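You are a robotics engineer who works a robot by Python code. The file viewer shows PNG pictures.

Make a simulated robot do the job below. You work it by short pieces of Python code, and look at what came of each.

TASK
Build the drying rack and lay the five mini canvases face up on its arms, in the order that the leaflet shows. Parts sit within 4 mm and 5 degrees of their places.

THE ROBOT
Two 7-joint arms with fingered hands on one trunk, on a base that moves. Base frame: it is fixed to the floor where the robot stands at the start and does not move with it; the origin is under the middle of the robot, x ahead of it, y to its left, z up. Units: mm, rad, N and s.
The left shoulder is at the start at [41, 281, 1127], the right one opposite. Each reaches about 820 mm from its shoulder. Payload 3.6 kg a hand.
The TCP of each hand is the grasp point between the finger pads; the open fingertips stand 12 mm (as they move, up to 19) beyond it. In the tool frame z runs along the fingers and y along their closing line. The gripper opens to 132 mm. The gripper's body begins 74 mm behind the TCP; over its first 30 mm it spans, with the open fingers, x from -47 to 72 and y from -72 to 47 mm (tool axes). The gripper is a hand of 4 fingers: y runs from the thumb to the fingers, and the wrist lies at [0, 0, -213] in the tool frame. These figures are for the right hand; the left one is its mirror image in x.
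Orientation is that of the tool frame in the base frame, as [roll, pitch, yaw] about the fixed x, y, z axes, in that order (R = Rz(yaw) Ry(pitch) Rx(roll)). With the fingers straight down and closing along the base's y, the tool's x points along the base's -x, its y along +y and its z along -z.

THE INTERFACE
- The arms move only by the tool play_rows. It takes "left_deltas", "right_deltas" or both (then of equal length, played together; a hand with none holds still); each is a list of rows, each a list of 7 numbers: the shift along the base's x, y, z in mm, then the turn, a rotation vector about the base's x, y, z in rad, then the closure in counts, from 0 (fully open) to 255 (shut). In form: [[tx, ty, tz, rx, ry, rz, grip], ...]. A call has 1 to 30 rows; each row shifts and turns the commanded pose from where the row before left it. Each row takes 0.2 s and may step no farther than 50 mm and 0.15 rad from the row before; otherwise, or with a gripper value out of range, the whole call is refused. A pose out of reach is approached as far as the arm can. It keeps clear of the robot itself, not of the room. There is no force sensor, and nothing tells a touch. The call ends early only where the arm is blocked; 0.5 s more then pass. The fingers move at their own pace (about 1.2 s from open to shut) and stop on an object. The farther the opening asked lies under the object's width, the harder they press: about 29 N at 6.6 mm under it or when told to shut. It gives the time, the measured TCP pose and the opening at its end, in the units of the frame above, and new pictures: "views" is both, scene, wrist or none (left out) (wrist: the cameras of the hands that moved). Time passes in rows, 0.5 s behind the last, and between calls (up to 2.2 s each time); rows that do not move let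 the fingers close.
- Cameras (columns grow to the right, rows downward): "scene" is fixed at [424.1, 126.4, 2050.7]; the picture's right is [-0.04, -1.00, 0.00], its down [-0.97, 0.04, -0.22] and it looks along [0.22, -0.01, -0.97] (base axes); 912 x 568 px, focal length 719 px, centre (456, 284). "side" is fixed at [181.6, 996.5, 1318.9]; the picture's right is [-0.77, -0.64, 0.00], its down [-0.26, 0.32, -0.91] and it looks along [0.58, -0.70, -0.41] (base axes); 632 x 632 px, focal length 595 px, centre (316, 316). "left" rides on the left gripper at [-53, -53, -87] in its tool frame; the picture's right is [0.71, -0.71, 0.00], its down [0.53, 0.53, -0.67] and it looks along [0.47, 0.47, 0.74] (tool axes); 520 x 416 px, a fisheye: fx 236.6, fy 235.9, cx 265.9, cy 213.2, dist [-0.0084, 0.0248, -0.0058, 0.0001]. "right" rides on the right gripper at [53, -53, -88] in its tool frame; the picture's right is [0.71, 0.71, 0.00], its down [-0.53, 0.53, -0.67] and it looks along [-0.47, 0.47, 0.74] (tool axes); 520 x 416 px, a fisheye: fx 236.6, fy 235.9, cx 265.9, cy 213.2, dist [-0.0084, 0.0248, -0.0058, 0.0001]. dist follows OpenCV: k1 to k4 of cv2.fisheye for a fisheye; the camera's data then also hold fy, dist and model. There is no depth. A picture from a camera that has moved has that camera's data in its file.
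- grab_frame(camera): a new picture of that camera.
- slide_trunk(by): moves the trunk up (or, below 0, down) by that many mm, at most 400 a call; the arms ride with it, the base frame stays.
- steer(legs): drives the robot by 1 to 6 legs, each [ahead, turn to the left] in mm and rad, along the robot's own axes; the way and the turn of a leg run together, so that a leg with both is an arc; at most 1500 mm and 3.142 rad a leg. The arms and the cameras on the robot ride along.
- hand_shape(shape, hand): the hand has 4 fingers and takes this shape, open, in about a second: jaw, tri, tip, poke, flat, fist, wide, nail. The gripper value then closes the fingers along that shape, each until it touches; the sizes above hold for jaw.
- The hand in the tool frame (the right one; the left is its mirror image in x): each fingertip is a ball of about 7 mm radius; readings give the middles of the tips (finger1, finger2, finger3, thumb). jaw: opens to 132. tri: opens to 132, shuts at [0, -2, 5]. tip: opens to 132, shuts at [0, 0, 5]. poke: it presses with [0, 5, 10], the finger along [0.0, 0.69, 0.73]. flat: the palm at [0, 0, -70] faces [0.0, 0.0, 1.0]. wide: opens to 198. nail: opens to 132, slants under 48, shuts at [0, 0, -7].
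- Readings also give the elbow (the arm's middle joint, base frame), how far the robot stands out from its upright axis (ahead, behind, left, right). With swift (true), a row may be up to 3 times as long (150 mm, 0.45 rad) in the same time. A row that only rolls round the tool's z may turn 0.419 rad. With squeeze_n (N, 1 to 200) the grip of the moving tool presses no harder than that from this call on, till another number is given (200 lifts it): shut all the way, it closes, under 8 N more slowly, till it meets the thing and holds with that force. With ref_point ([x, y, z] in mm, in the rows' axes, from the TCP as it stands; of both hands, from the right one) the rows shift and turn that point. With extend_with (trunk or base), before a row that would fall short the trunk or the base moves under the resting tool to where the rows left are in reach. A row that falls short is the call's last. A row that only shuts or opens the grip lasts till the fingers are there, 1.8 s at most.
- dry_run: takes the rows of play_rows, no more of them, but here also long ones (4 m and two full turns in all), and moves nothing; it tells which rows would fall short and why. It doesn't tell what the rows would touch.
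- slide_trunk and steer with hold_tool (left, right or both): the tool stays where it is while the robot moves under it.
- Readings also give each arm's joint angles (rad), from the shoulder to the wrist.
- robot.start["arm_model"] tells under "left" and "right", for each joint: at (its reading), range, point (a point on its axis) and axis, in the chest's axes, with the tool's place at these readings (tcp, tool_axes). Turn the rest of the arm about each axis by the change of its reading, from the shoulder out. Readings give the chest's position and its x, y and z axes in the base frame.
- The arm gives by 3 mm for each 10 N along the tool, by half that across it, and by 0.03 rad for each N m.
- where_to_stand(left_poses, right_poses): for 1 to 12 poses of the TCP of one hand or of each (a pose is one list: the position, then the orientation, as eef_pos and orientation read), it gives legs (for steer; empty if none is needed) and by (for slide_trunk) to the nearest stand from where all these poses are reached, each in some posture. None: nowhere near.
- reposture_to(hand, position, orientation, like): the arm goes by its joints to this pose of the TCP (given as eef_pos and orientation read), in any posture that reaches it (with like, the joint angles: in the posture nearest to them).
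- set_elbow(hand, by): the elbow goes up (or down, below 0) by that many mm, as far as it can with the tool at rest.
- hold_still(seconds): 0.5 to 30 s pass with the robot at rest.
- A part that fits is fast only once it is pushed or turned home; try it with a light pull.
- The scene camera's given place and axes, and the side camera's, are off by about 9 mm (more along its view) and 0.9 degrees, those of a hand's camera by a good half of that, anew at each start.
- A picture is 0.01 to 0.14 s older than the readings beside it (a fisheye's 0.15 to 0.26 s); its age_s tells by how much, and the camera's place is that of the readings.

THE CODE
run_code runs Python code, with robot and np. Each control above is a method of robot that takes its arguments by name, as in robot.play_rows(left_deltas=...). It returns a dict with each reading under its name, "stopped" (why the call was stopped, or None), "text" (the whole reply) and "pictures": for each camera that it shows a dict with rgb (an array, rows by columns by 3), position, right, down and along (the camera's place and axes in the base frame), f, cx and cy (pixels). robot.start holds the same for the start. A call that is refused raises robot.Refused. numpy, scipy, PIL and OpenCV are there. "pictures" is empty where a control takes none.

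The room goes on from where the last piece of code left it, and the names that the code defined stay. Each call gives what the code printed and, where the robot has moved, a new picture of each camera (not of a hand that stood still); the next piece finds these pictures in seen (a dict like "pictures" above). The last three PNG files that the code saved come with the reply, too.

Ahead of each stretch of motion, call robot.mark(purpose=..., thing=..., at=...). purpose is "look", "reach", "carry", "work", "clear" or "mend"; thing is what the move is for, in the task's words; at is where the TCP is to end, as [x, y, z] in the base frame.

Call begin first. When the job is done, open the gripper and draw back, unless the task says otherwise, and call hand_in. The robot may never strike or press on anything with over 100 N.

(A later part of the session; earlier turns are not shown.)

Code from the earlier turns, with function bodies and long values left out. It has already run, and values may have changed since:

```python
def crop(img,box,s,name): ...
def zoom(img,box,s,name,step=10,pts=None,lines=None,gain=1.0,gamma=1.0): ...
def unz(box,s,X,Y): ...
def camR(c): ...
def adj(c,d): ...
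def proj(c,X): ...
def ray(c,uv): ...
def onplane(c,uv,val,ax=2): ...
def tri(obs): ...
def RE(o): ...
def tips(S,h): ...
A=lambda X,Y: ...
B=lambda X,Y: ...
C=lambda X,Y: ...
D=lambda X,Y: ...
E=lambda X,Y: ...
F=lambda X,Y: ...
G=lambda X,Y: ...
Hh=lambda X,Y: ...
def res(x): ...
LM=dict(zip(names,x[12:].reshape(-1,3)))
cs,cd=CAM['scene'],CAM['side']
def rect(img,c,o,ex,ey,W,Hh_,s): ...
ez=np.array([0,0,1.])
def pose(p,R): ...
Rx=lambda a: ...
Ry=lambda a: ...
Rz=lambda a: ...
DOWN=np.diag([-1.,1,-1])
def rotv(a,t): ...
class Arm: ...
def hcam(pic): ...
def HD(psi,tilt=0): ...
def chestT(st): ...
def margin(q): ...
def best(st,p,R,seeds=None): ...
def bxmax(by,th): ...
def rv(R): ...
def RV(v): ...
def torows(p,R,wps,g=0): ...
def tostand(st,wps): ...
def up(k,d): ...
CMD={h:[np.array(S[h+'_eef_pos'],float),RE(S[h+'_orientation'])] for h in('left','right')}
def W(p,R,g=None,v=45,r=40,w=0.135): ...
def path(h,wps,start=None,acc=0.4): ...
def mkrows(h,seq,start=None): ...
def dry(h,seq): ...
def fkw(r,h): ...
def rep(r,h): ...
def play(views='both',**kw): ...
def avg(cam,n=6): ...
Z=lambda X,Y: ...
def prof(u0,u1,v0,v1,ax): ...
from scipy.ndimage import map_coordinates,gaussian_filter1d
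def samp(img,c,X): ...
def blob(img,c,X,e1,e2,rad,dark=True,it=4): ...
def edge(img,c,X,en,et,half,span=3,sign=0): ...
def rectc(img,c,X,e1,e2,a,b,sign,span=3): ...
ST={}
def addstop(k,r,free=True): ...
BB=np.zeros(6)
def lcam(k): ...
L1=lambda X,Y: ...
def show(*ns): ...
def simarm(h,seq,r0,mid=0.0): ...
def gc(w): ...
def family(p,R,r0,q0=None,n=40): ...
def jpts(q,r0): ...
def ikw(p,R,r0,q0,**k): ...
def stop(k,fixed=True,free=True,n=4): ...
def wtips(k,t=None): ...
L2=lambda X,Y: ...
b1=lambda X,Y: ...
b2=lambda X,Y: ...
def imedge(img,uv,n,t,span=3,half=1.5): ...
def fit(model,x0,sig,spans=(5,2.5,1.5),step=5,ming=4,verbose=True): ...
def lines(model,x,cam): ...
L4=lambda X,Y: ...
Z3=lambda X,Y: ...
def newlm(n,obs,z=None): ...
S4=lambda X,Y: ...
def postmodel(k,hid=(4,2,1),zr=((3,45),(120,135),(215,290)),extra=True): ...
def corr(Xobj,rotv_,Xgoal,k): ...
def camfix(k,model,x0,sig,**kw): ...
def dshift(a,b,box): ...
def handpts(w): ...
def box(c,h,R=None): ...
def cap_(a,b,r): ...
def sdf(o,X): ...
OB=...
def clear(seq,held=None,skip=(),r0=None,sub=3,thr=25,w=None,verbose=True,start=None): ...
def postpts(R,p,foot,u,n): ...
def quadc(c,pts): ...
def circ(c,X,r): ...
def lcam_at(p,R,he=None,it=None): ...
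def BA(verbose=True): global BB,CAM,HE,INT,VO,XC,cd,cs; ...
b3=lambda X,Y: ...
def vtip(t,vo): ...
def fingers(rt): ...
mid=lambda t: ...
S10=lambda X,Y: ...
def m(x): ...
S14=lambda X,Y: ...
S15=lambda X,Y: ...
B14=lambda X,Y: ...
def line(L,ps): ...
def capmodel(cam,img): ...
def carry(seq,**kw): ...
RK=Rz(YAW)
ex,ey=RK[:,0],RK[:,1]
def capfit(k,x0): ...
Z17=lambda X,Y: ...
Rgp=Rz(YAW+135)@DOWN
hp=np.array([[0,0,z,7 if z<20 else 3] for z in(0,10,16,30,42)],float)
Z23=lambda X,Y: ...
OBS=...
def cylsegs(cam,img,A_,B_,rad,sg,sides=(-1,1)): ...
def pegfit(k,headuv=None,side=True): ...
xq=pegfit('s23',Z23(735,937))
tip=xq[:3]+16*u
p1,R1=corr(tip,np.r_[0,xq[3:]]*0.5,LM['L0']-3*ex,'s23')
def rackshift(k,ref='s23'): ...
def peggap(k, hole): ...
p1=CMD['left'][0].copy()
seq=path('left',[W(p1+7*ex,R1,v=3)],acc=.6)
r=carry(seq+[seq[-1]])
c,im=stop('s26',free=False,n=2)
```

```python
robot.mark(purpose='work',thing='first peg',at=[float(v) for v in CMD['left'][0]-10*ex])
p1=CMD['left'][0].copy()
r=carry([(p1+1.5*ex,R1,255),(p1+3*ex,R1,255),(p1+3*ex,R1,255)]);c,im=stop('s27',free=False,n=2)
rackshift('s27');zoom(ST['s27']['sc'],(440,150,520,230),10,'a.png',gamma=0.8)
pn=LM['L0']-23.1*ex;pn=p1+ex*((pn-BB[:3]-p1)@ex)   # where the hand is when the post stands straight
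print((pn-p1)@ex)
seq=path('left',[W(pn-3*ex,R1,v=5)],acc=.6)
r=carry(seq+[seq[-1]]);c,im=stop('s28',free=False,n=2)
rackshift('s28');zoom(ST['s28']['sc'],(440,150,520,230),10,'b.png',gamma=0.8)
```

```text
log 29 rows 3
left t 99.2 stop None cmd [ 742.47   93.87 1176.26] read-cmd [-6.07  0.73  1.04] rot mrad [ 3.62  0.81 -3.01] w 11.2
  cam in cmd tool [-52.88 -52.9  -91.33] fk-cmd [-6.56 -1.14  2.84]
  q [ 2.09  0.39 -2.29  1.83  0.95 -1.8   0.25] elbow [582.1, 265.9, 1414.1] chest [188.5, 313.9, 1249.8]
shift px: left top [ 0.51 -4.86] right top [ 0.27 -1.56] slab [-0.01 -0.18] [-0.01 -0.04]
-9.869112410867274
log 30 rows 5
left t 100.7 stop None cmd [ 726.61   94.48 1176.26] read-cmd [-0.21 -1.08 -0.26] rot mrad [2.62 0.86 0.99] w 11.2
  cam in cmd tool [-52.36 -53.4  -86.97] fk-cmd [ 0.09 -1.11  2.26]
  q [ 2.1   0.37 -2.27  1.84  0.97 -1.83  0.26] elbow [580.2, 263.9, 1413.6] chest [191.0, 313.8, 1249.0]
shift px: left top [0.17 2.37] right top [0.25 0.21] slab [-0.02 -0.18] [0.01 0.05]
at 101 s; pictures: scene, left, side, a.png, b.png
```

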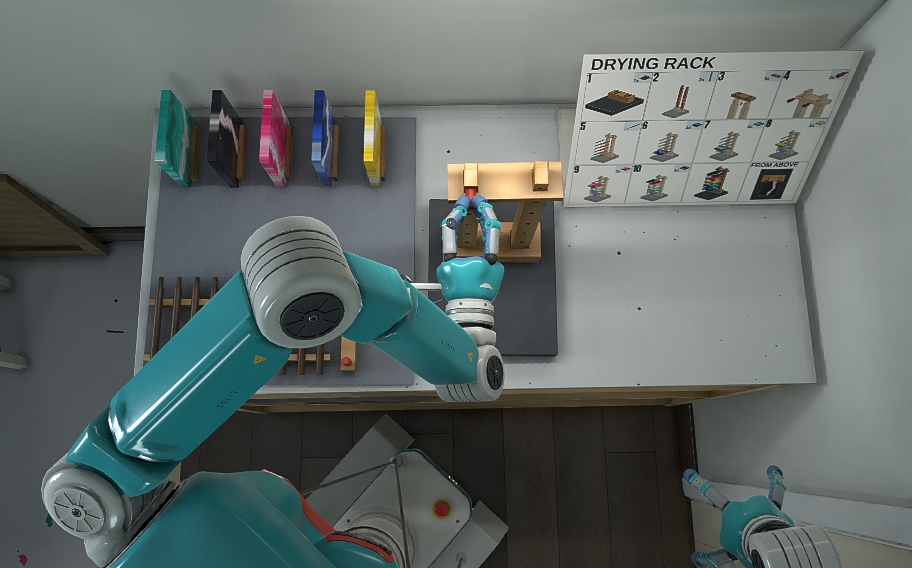

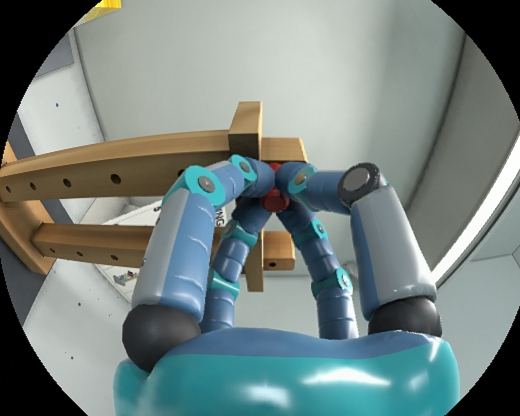

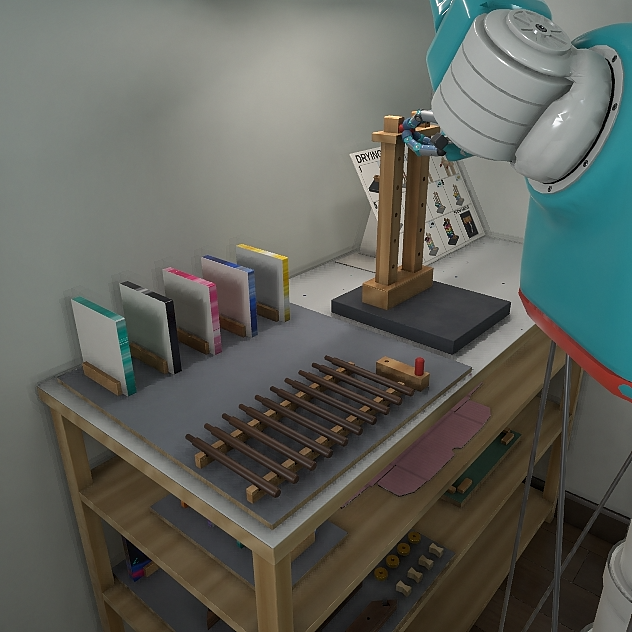

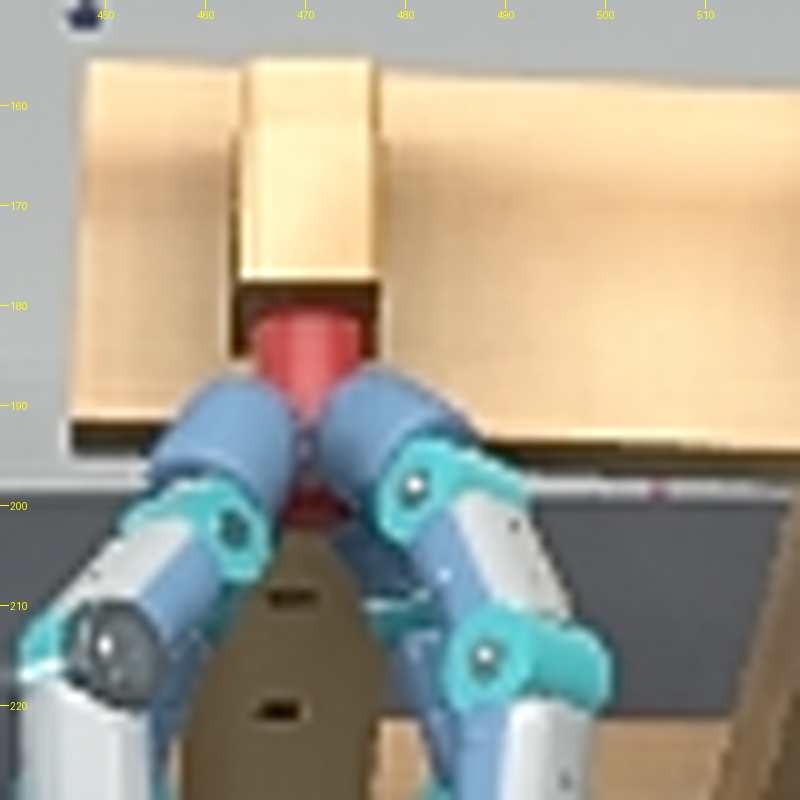

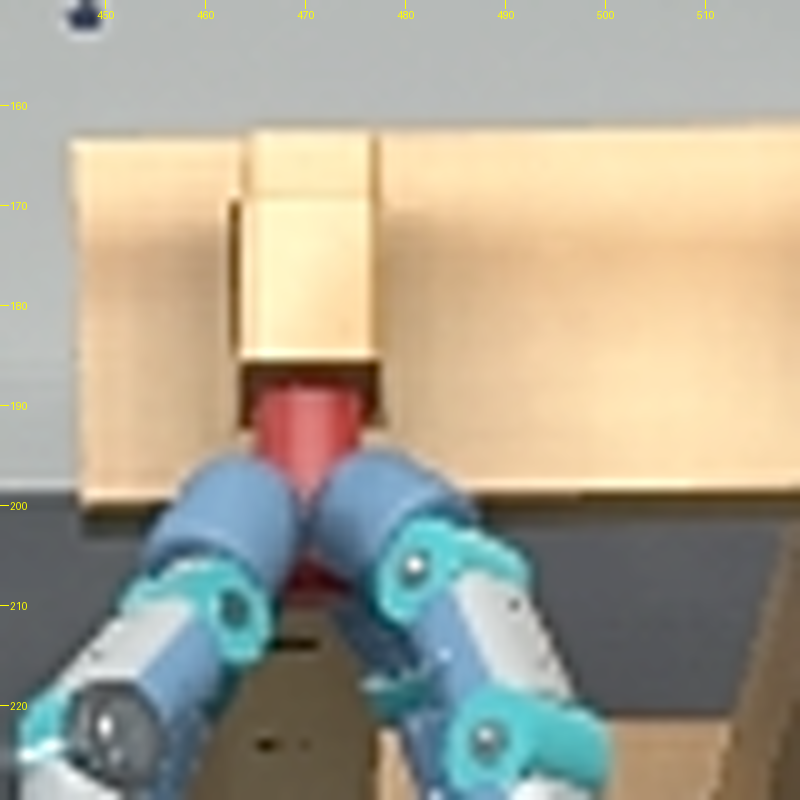

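```python
OB['pegL']=cap_(LM['L0']-7*ex,LM['L0']-18*ex,7)
pgp2=LM['peg2']-BB[:3]+[0,0,-1];Rgp2=Rgp
seqA=[(pn,R1,255),(pn,R1,gc(26))]
seqA+=path('left',[W(pn-30*ex,R1,v=20,r=12),W([650,185,1130],RK@Ry(-35)@Rz(135)@DOWN,r=100),W(pgp2+[0,0,70],Rgp2,r=30),W(pgp2+[0,0,20],Rgp2,v=25,r=5),W(pgp2,Rgp2,v=12)],start=seqA[-1])
f=clear(seqA[1:],start=seqA[1]);dr=dry('left',seqA);print(dr)
if dr.startswith('every'):
    robot.mark(purpose='clear',thing='first peg',at=[float(v) for v in pn-30*ex])
    r=play(left=seqA[:2],views='none')
    robot.mark(purpose='reach',thing='second peg',at=[float(v) for v in pgp2])
    r=play(left=seqA[2:]+[(pgp2,Rgp2,255)]);print(r['left_fingertips'])
    c,im=stop('s29');rackshift('s29')
    zoom(ST['s29']['sc'],(440,150,570,230),9,'b.png',gamma=0.8)
```

```text
rows 20 {('hand', 'cap'): (1.6, 0), ('hand', 'postL'): (11.3, 0), ('hand', 'pegL'): (4.9, 0), ('hand', 'holder'): (10.8, 19), ('hand', 'rods'): (17.5, 19)} 
 margins [0.83 0.75 0.29 0.1  1.46 0.13 2.71] ikerr 0.0 qend [ 1.35  1.06 -1.96  2.28  1.05 -0.98  0.01] elbow [ 725.  472. 1260.]
every row is in reach
log 31 rows 2
left t 102.0 stop None cmd [ 729.61   94.36 1176.26] read-cmd [0.39 0.54 0.44] rot mrad [ 2.68  2.27 -0.43] w 25.9
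  q [ 2.1   0.38 -2.27  1.84  0.96 -1.82  0.26] elbow [580.2, 262.4, 1412.5] chest [191.0, 313.8, 1249.0]
log 32 rows 20
left t 107.6 stop None cmd [570.59 297.54 874.96] read-cmd [-0.09  0.06  0.14] rot mrad [ 3.34  2.28 -0.51] w 10.9
  cam in cmd tool [-52.19 -53.82 -88.94] fk-cmd [-0.19 -0.91  2.1 ]
  q [ 1.46  1.03 -2.08  2.28  1.06 -0.91  0.06] elbow [721.6, 455.3, 1277.9] chest [190.6, 313.4, 1247.8]
[[-9.4, -0.2, 3.7], [-0.2, 9.8, 4.9], [11.0, 0.2, 5.1], [-0.3, -10.1, 4.1]]
shift px: left top [0.21 0.07] right top [ 0.04 -0.09] slab [-0.07  0.18] [ 0.   -0.06]
at 108 s; pictures: scene, left, side, b.png
```

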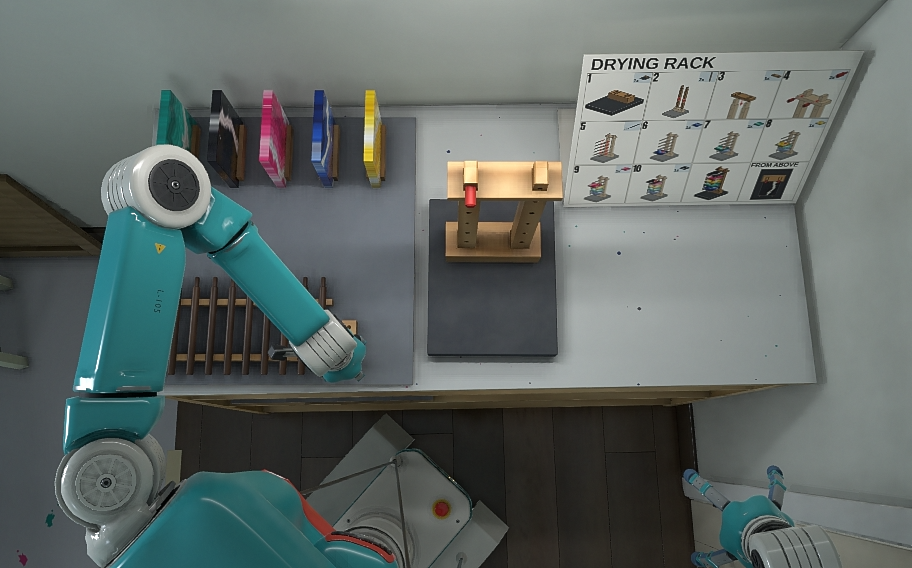

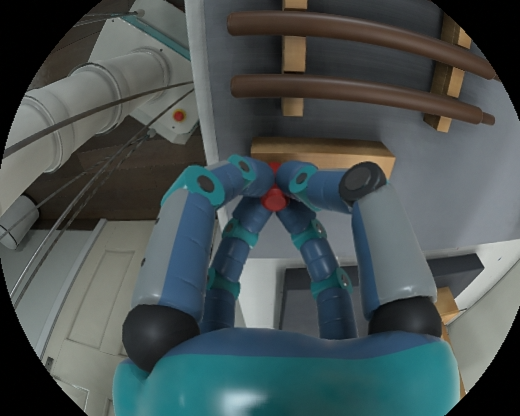

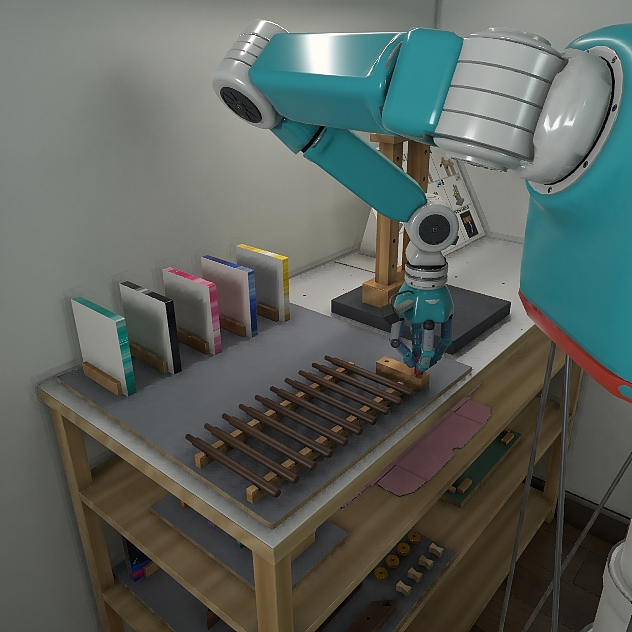

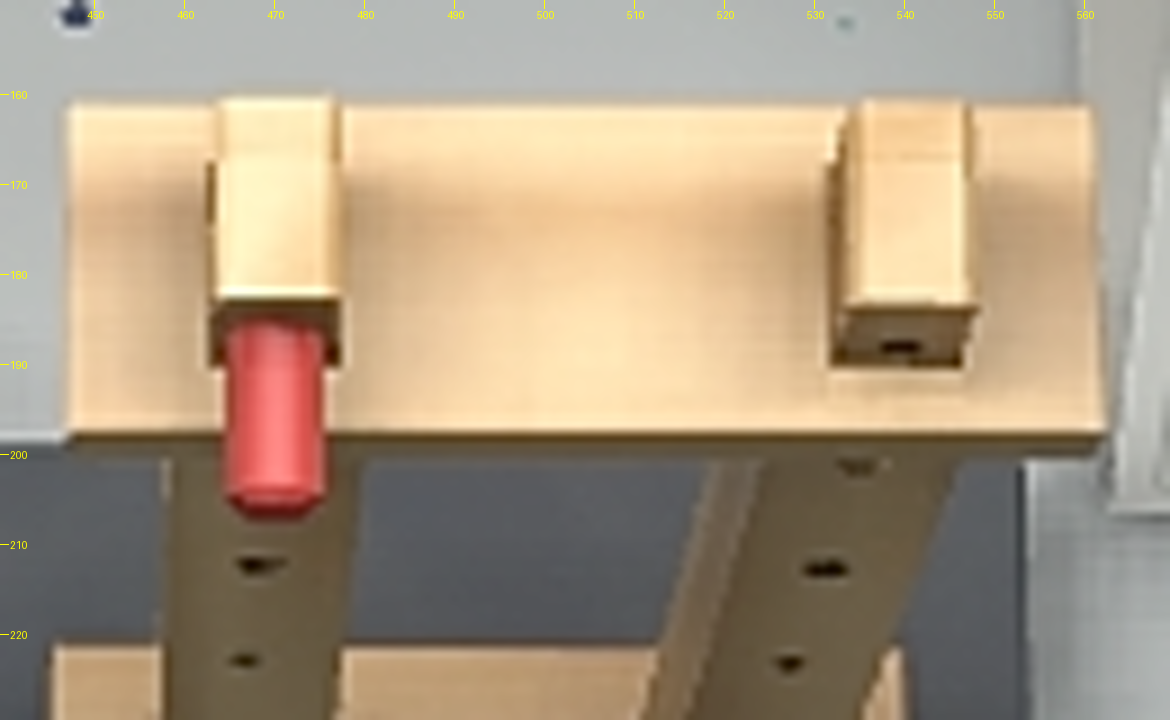

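```python
Rpp=RK@Ry(-90)@Rz(135)@DOWN
pre=LM['R0']-47*ex-BB[:3]-[0,0,.6]
seqC=path('left',[W(pgp2+[0,0,45],Rgp2,v=18,r=12),W([635,120,1140],RK@Ry(-35)@Rz(135)@DOWN,r=100),W(pre-16*ex,Rpp,r=12),W(pre,Rpp,v=12)])
clear(seqC,held=hp,skip=('holder',),w=8);dr=dry('left',seqC+[(pre+37*ex,Rpp,255)]);print(dr)
if dr.startswith('every'):
    robot.mark(purpose='carry',thing='second peg',at=[float(v) for v in pre+24*ex])
    r=carry(seqC+[seqC[-1]]);print(r['left_fingertips'])
    c,im=stop('s30')
    for k,rad in dict(R1=7,R2=7,R3=7,R4=7.5,R5=8).items():
        uv=blob(im,c,LM[k],ey,ez,rad);print(k,uv-proj(c,LM[k]))
    ax=ST['s30']['p']+np.array([-2,23,39])[:,None]*ST['s30']['R'][:,2]
    zoom(im,(170,70,380,260),7,'a.png',step=50,gamma=0.8,pts=proj(c,np.r_[[LM['R0'],LM['R1']],ax]));zoom(ST['s30']['sc'],(500,155,580,255),10,'b.png',gamma=0.8,pts=proj(cs,np.r_[[LM['R0']],ax]))
    zoom(ST['s30']['sd'],(380,95,480,175),10,'c.png',gamma=0.8,pts=proj(cd,np.r_[[LM['R0']],ax]))
```

```text
rows 18 {('hand', 'rods'): (23.4, 0), ('held', 'table'): (5.0, 0), ('held', 'cap'): (4.1, 16), ('held', 'postR'): (2.5, 17)} 
 margins [0.89 0.58 0.4  0.14 1.41 0.18 2.93] ikerr 0.0 qend [ 2.01  0.18 -2.17  1.44  0.97 -1.81  0.04] elbow [ 549.  221. 1369.]
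every row is in reach
log 33 rows 19
left t 111.9 stop None cmd [ 702.24    4.97 1176.12] read-cmd [ 0.36 -0.67 -0.12] rot mrad [4.43 0.69 0.04] w 11.2
  cam in cmd tool [-53.88 -52.44 -86.86] fk-cmd [-0.44 -0.29  1.31]
  q [ 2.03  0.17 -2.19  1.44  0.99 -1.79  0.04] elbow [545.1, 220.6, 1372.7] chest [190.5, 313.9, 1249.8]
[[-9.4, -0.2, 3.7], [-0.2, 9.8, 4.9], [11.0, 0.2, 5.1], [-0.3, -10.1, 4.1]]
R1 [ 0.8  -1.63]
R2 [ 1.33 -1.66]
R3 [ 1.52 -1.65]
R4 [ 1.4  -1.74]
R5 [ 1.43 -1.58]
at 112 s; pictures: scene, left, side, a.png, b.png, c.png
```

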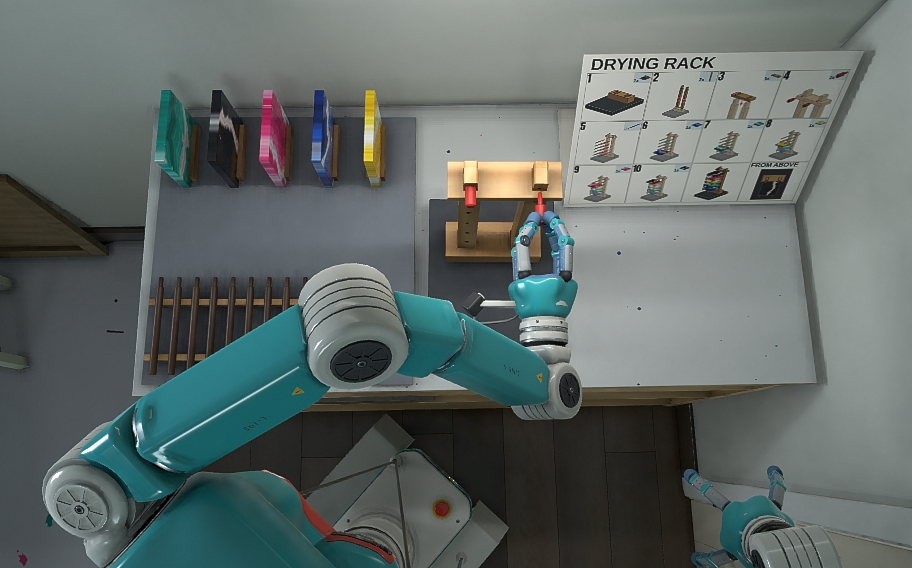

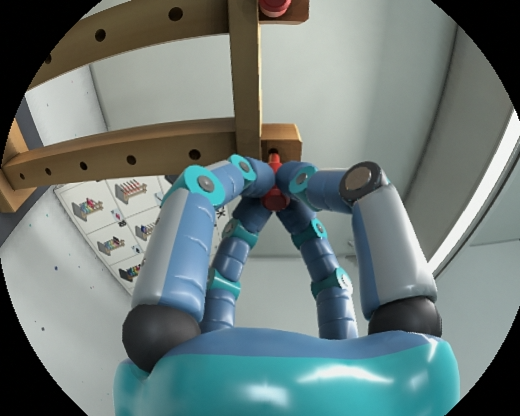

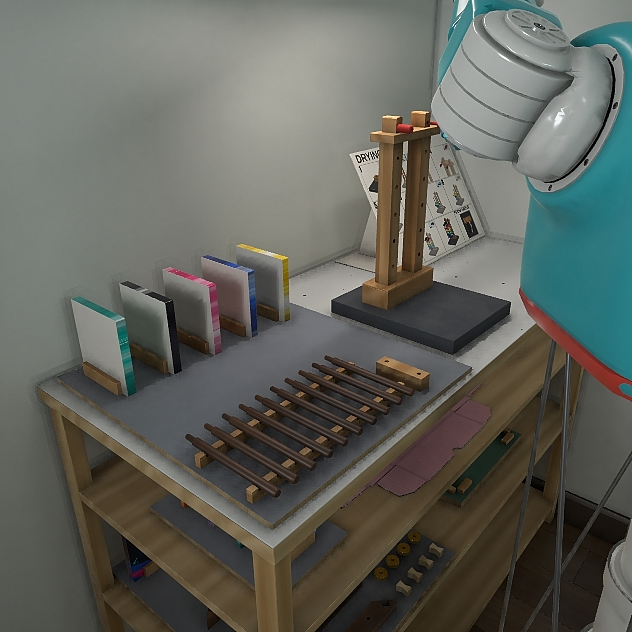

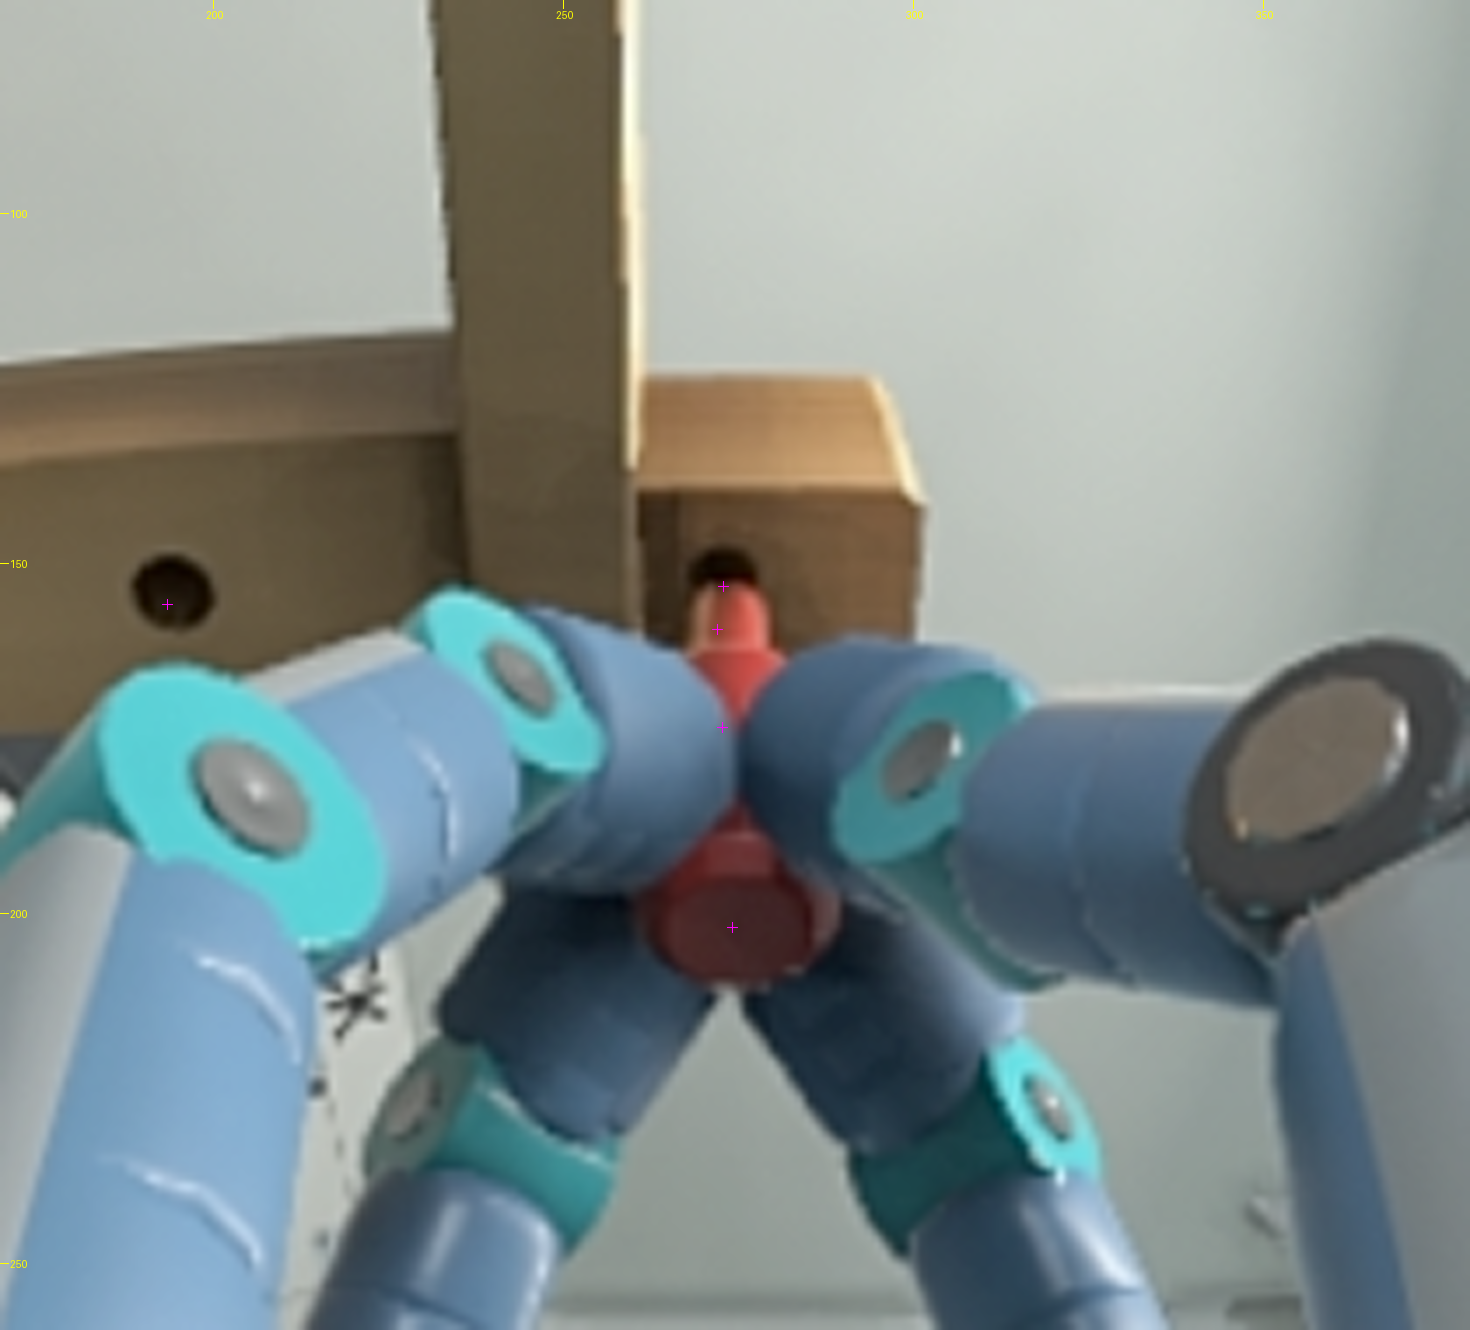

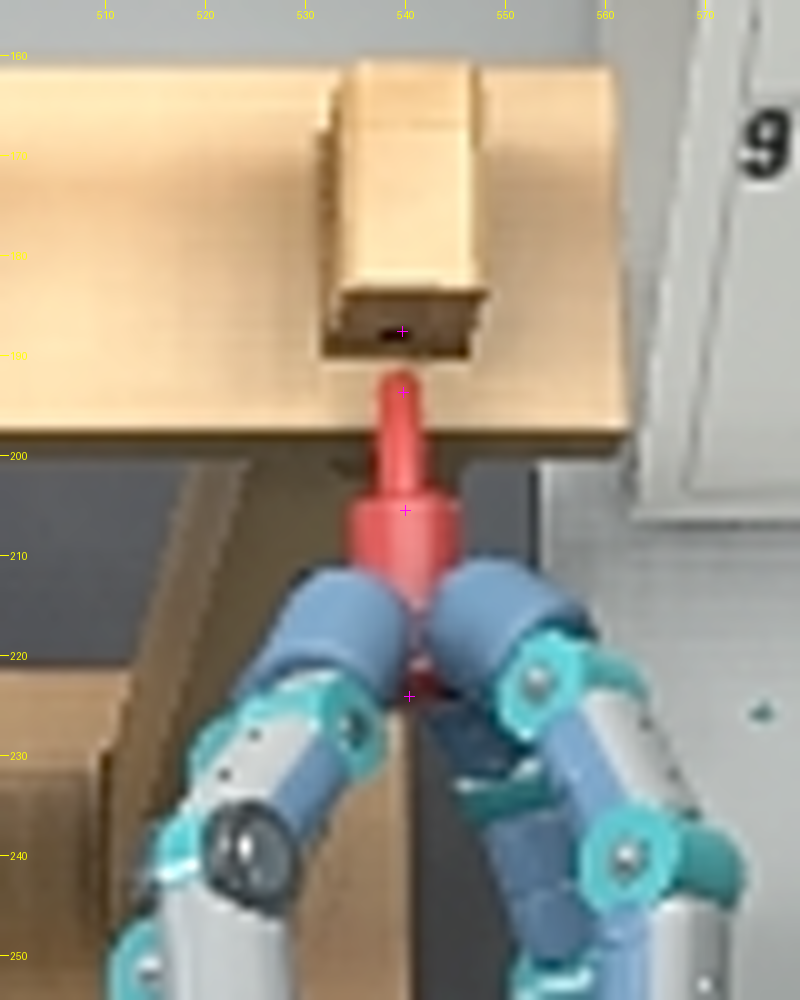

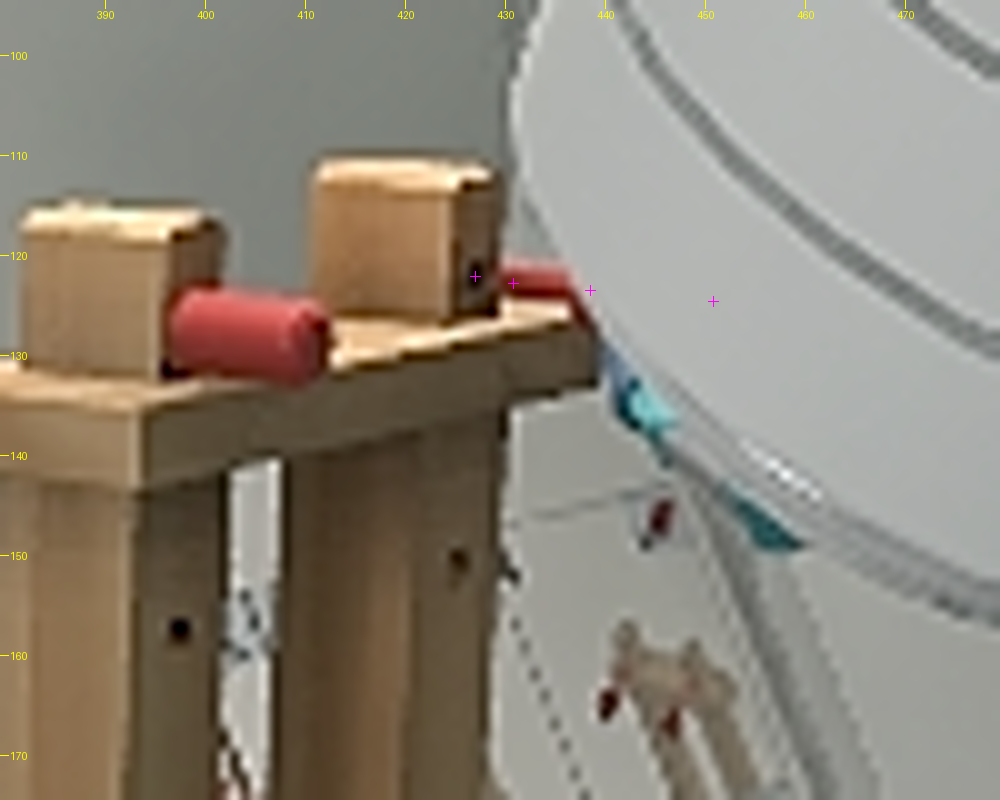

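```python
for k,rad in dict(R1=7,R2=7,R3=7,R4=7.5,R5=8,L1=7,L2=7).items(): OBS.append(('s30',k,blob(im,c,LM[k],ey,ez,rad),.25))
OBS+=[('s30','R0',Z23(723,575),.35),('s30','spot1',blob(im,c,LM['spot1'],ex,ey,18),.4),('s30','spot2',blob(im,c,LM['spot2'],ex,ey,18),.4)]
BA();show('R0','R1')
xq=pegfit('s30',Z23(737,927),side=False);u=RV([0,xq[3],xq[4]])@ex;tip=xq[:3]+16*u
print('tip-hole',(tip-LM['R0'])@RK,'tilt',1000*xq[3:],'shoulder in tool',(xq[:3]-ST['s30']['p'])@ST['s30']['R'])
e=(tip-LM['R0'])@RK
if np.abs(e[1:]).max()<1.3:
    p1,R1=corr(tip,np.r_[0,xq[3:]]*0.5,LM['R0']-2.5*ex,'s30')
    seq=path('left',[W(p1,R1,v=4,r=1),W(p1+10*ex,R1,v=4)],acc=.6)
    r=carry(seq+[seq[-1]]);c,im=stop('s31',free=False,n=2);rackshift('s31','s30')
    zoom(ST['s31']['sc'],(500,150,580,230),10,'b.png',gamma=0.8)
```

```text
cost 113.5 n 477 HE [ 0.87  6.05 -0.18] [ 1.76 -0.59  5.  ] sd [0.31 0.34 0.34] BB [ 0.46 -0.53  0.21] [ 0.47 -0.16  0.55] VO [ 1.98 -1.6 ] 
INT/sig [ 0.2  -0.11 -0.03  0.02 -0.32  0.25  0.1   0.02] sd [0.16 0.28 0.26 0.21 0.23 0.31 0.73 0.69]
  out side R1 [-0.39  0.9 ]
  s9 fit-read [-0.58 -0.66 -0.69] fit-cmd [ 0.66 -0.63  0.2 ]
  s10 fit-read [-0.03 -0.65  0.74] fit-cmd [ 0.58 -0.39  0.26]
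  s15 fit-read [-0.2  -0.32 -0.57] fit-cmd [ 0.38 -1.47  0.92]
  s17 fit-read [-0.29  1.36 -0.12] fit-cmd [ 0.53 -0.75  0.22]
  s23 fit-read [ 0.43  0.71 -0.48] fit-cmd [ 0.92 -0.3   0.31]
  s30 fit-read [-1.12  0.05  0.21] fit-cmd [-0.75 -0.62  0.09]
R0 [ 749.95    2.79 1177.02] +- [0.36 0.39 0.35]
R1 [ 749.89    2.75 1125.3 ] +- [0.33 0.35 0.33]
seg res 0.3/0.1 -0.3/0.0 -0.2/0.1 0.6/0.4 -0.1/0.0 1.2/0.6 -0.1/0.0 0.6/0.0
pt res [[0.0, -0.3]]
x [ 726.19    3.71 1177.09   -0.01    0.06] 
sd [0.39 0.17 0.11 0.01 0.02]
tip-hole [-7.8   1.02  0.27] tilt [-12.96  62.87] shoulder in tool [ 0.46 -0.9  24.71]
log 34 rows 6
left t 113.1 stop None cmd [ 717.51    4.65 1176.11] read-cmd [-0.21 -0.35 -0.31] rot mrad [-3.05  3.76 -0.73] w 11.2
  cam in cmd tool [-52.4 -52.9 -87.4] fk-cmd [-0.43 -0.38  2.37]
  q [ 2.02  0.21 -2.2   1.46  0.95 -1.74  0.05] elbow [554.6, 226.1, 1379.1] chest [190.4, 314.2, 1249.8]
shift px: left top [-0.11 -1.33] right top [-0.06 -3.3 ] slab [-2.32  4.71] [ -0.47 -11.1 ]
at 113 s; pictures: scene, left, side, b.png
```

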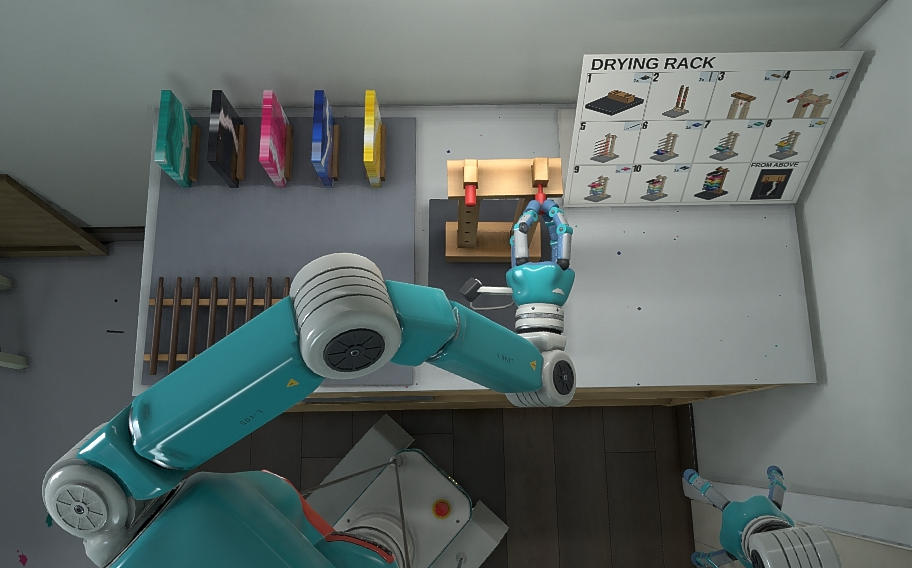

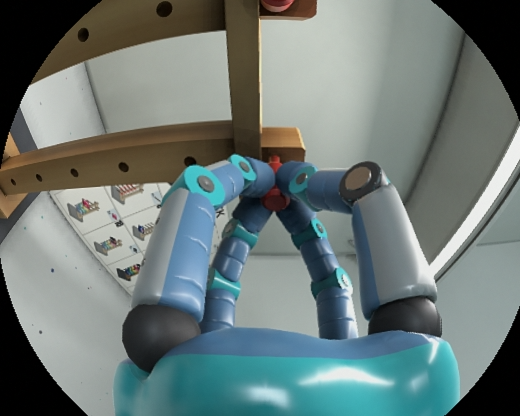

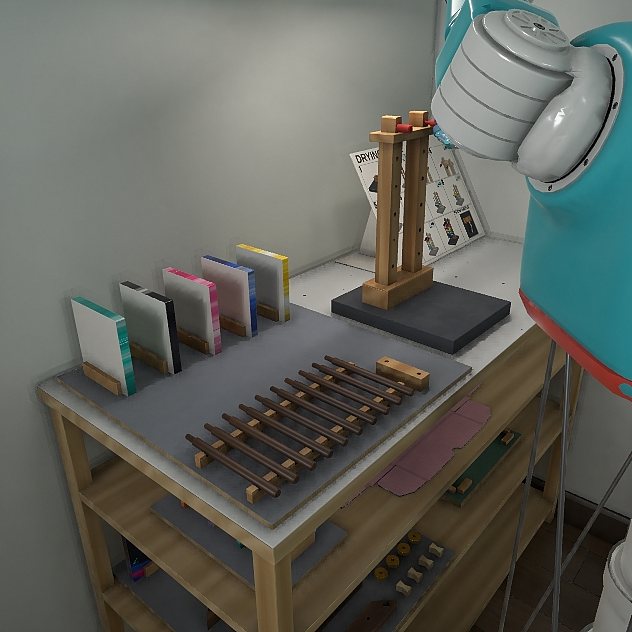

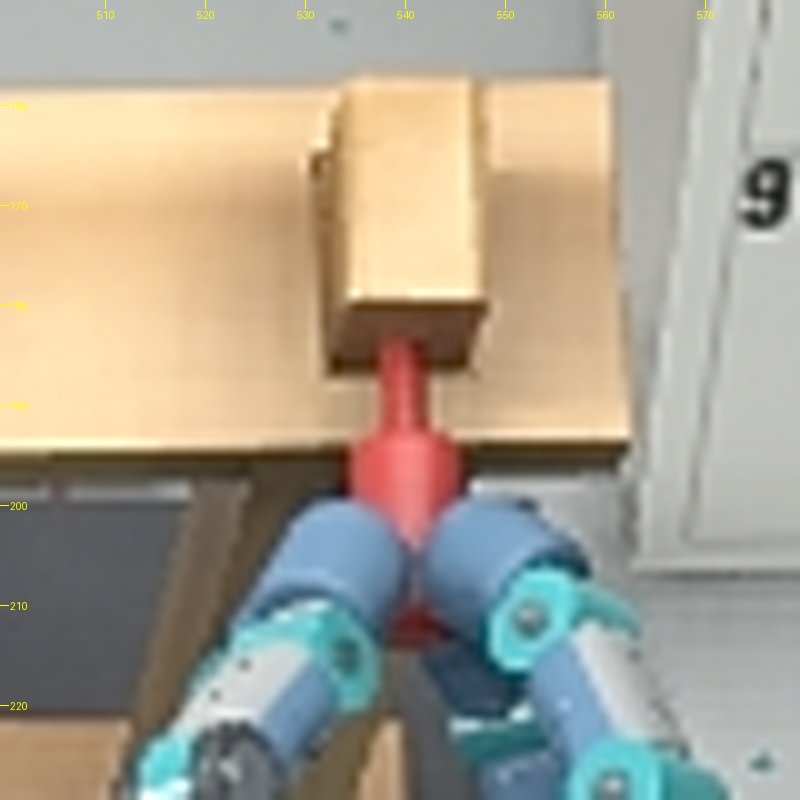

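```python
import inspect
p0=CMD['left'][0].copy();R1c=CMD['left'][1].copy()
robot.mark(purpose='work',thing='red peg',at=list(map(float,p0+20.5*ex)))
seq=[(p0+d*ex,R1c,255) for d in (3,7,11,15,18,20.5,20.5)]
r=carry(seq)
c,im=stop('s32',free=False)
rackshift('s32')
print((np.array(r['left_eef_pos'])-CMD['left'][0]-BB[:3])@RK if 'left_eef_pos' in r else r.keys())
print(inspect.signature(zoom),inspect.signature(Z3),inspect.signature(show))
```

```text
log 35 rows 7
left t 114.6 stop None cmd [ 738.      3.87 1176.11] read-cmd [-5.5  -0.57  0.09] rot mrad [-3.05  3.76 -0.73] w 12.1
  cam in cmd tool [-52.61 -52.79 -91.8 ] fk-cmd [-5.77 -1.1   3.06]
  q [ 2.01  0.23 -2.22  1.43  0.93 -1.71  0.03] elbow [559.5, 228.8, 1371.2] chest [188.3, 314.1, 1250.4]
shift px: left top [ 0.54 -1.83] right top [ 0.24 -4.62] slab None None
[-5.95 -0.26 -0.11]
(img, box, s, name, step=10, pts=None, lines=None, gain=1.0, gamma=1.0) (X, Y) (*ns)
at 115 s; pictures: scene, left, side
```

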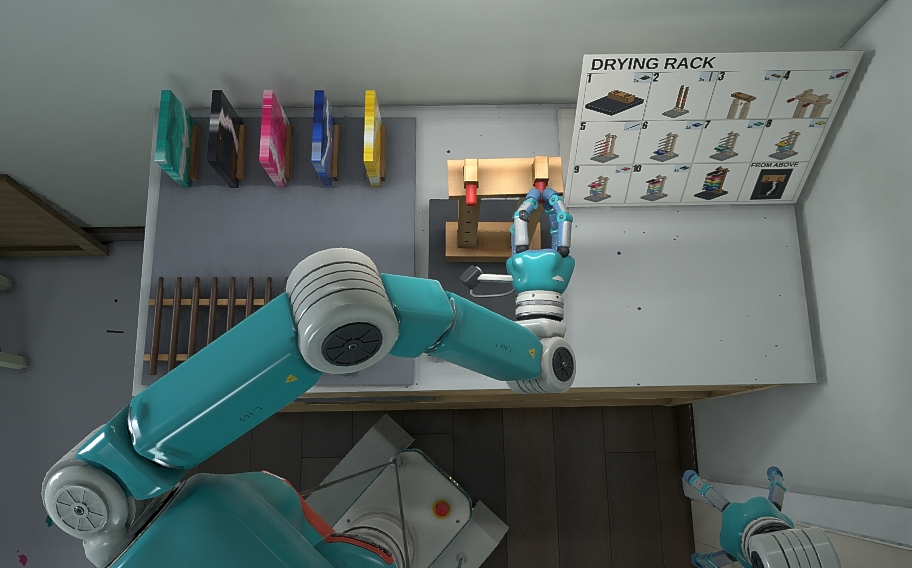

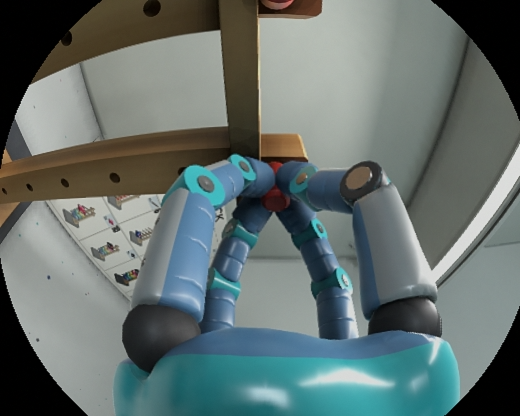

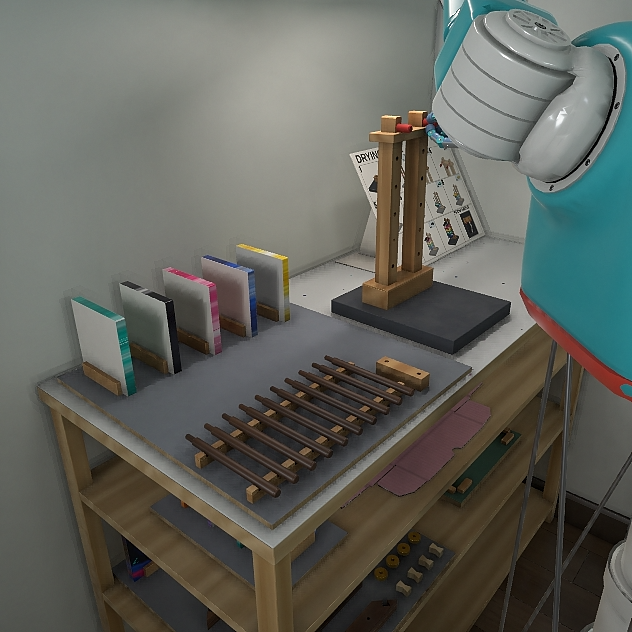

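```python
zoom(ST['s32']['sc'],(450,150,570,215),8,'z1.png',step=10)
zoom(ST['s32']['sd'],(365,100,455,160),10,'z2.png',step=10)
```

```text
at 115 s; pictures: z1.png, z2.png
```

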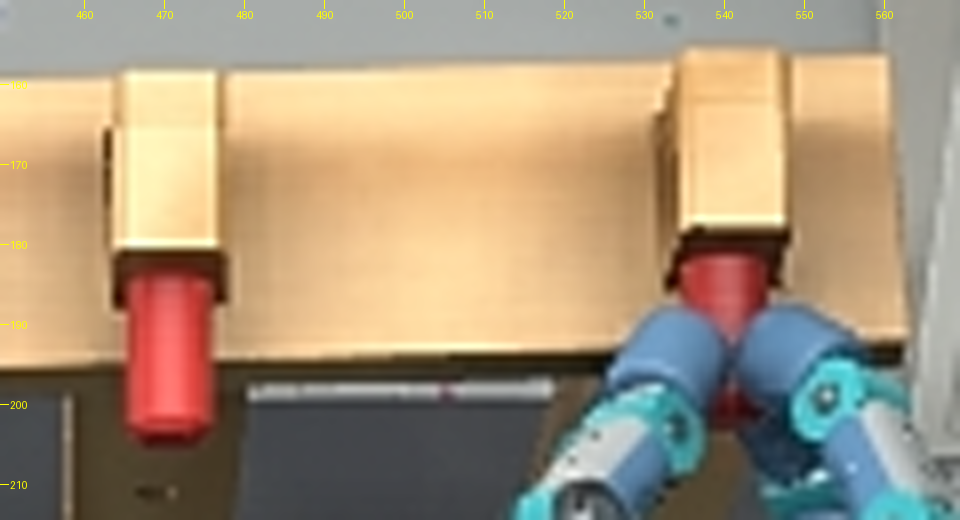

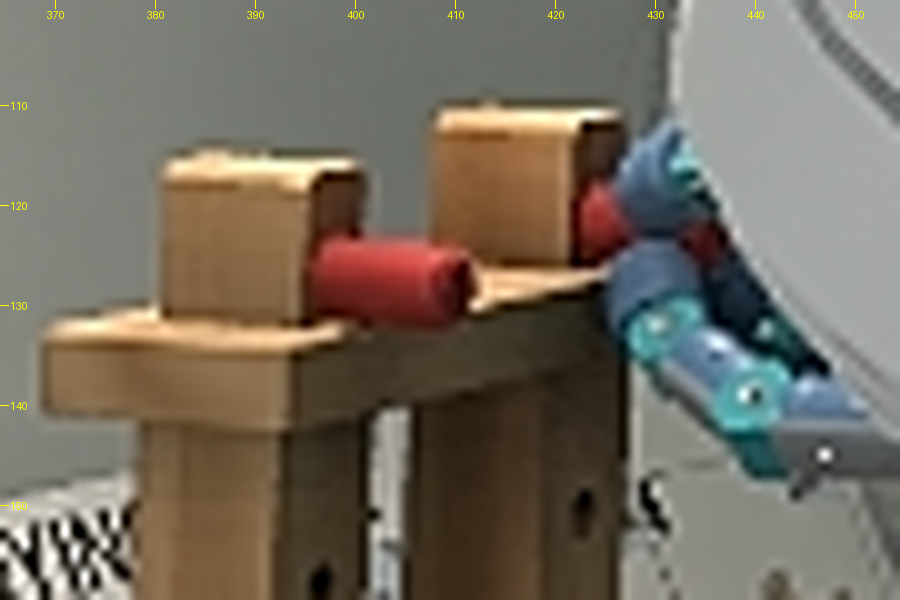

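```python
a=ST['s32']['sc'].astype(float)
for u in (470,471,540,541):
    print(u)
    v0=176 if u<500 else 174
    print('R',a[v0:v0+12,u,0].round()); print('G',a[v0:v0+12,u,1].round())
    print('R end',a[v0+22:v0+34,u,0].round()); print('G end',a[v0+22:v0+34,u,1].round())
```

```text
470
R [253. 255. 253. 252. 255.  88.  82.  96. 141. 192. 206. 226.]
G [230. 232. 227. 227. 253.  59.  40.  34.  55.  87.  90.  99.]
R end [255. 255. 255. 255. 198. 181.  91.  71.  82.  76.  76.  76.]
G end [115. 117. 119. 113.  60.  68.  16.  27.  57.  62.  63.  64.]
471
R [252. 255. 254. 251. 255.  88.  82.  95. 142. 196. 208. 226.]
G [223. 226. 224. 222. 248.  57.  39.  33.  56.  92.  92. 100.]
R end [255. 255. 255. 255. 193. 177.  91.  71.  80.  78.  74.  74.]
G end [120. 121. 122. 114.  56.  64.  16.  27.  56.  62.  62.  62.]
540
R [254. 254. 252. 255. 142.  56.  62.  90. 189. 196. 200. 200.]
G [224. 226. 227. 248. 117.  30.  28.  31. 104.  98.  99.  98.]
R end [42. 38. 64. 74. 69. 59. 67. 62. 94. 87. 86. 89.]
G end [55. 38. 46. 36. 22. 14. 30. 34. 74. 70. 68. 70.]
541
R [255. 254. 254. 255. 141.  52.  61.  89. 184. 192. 196. 197.]
G [226. 226. 228. 246. 116.  26.  27.  31. 101.  96.  98.  98.]
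R end [ 65.  79. 103.  90.  82.  70.  66.  64.  94.  88.  88.  88.]
G end [72. 73. 78. 45. 30. 24. 30. 39. 78. 73. 70. 70.]
at 115 s; pictures: none, as the robot has not moved
```

```python
p1=CMD['left'][0].copy()
robot.mark(purpose='work',thing='red peg',at=list(map(float,p1-15.5*ex)))
seq=[(p1-d*ex,R1c,255) for d in (4,9,13,15.5,15.5)]
r=carry(seq)
c,im=stop('s33',free=False)
rackshift('s33')
print((np.array(r['left_eef_pos'])-CMD['left'][0]-BB[:3])@RK)
a=ST['s33']['sc'].astype(float)
for u in (470,540,541):
    v0=177
    print(u,'R',a[v0:v0+14,u,0].round())
```

```text
log 36 rows 5
left t 115.8 stop None cmd [ 722.51    4.46 1176.11] read-cmd [ 1.29 -1.16 -0.01] rot mrad [-3.05  3.76 -0.73] w 12.0
  cam in cmd tool [-53.2  -53.71 -86.77] fk-cmd [ 0.36 -0.64  3.02]
  q [ 2.02  0.22 -2.2   1.45  0.94 -1.74  0.04] elbow [555.5, 229.0, 1370.4] chest [191.4, 314.3, 1250.3]
shift px: left top [0.08 0.45] right top [0.18 2.23] slab None [-0.42 -7.66]
[ 0.86 -0.6  -0.21]
470 R [255. 254. 255. 255. 255. 255. 255.  89.  78. 101. 205. 217. 229. 240.]
540 R [253. 254. 255. 255. 255. 255. 254. 253. 255. 144.  57.  68. 111. 172.]
541 R [252. 255. 255. 255. 254. 255. 254. 254. 255. 142.  58.  69. 107. 165.]
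at 116 s; pictures: scene, left, side
```

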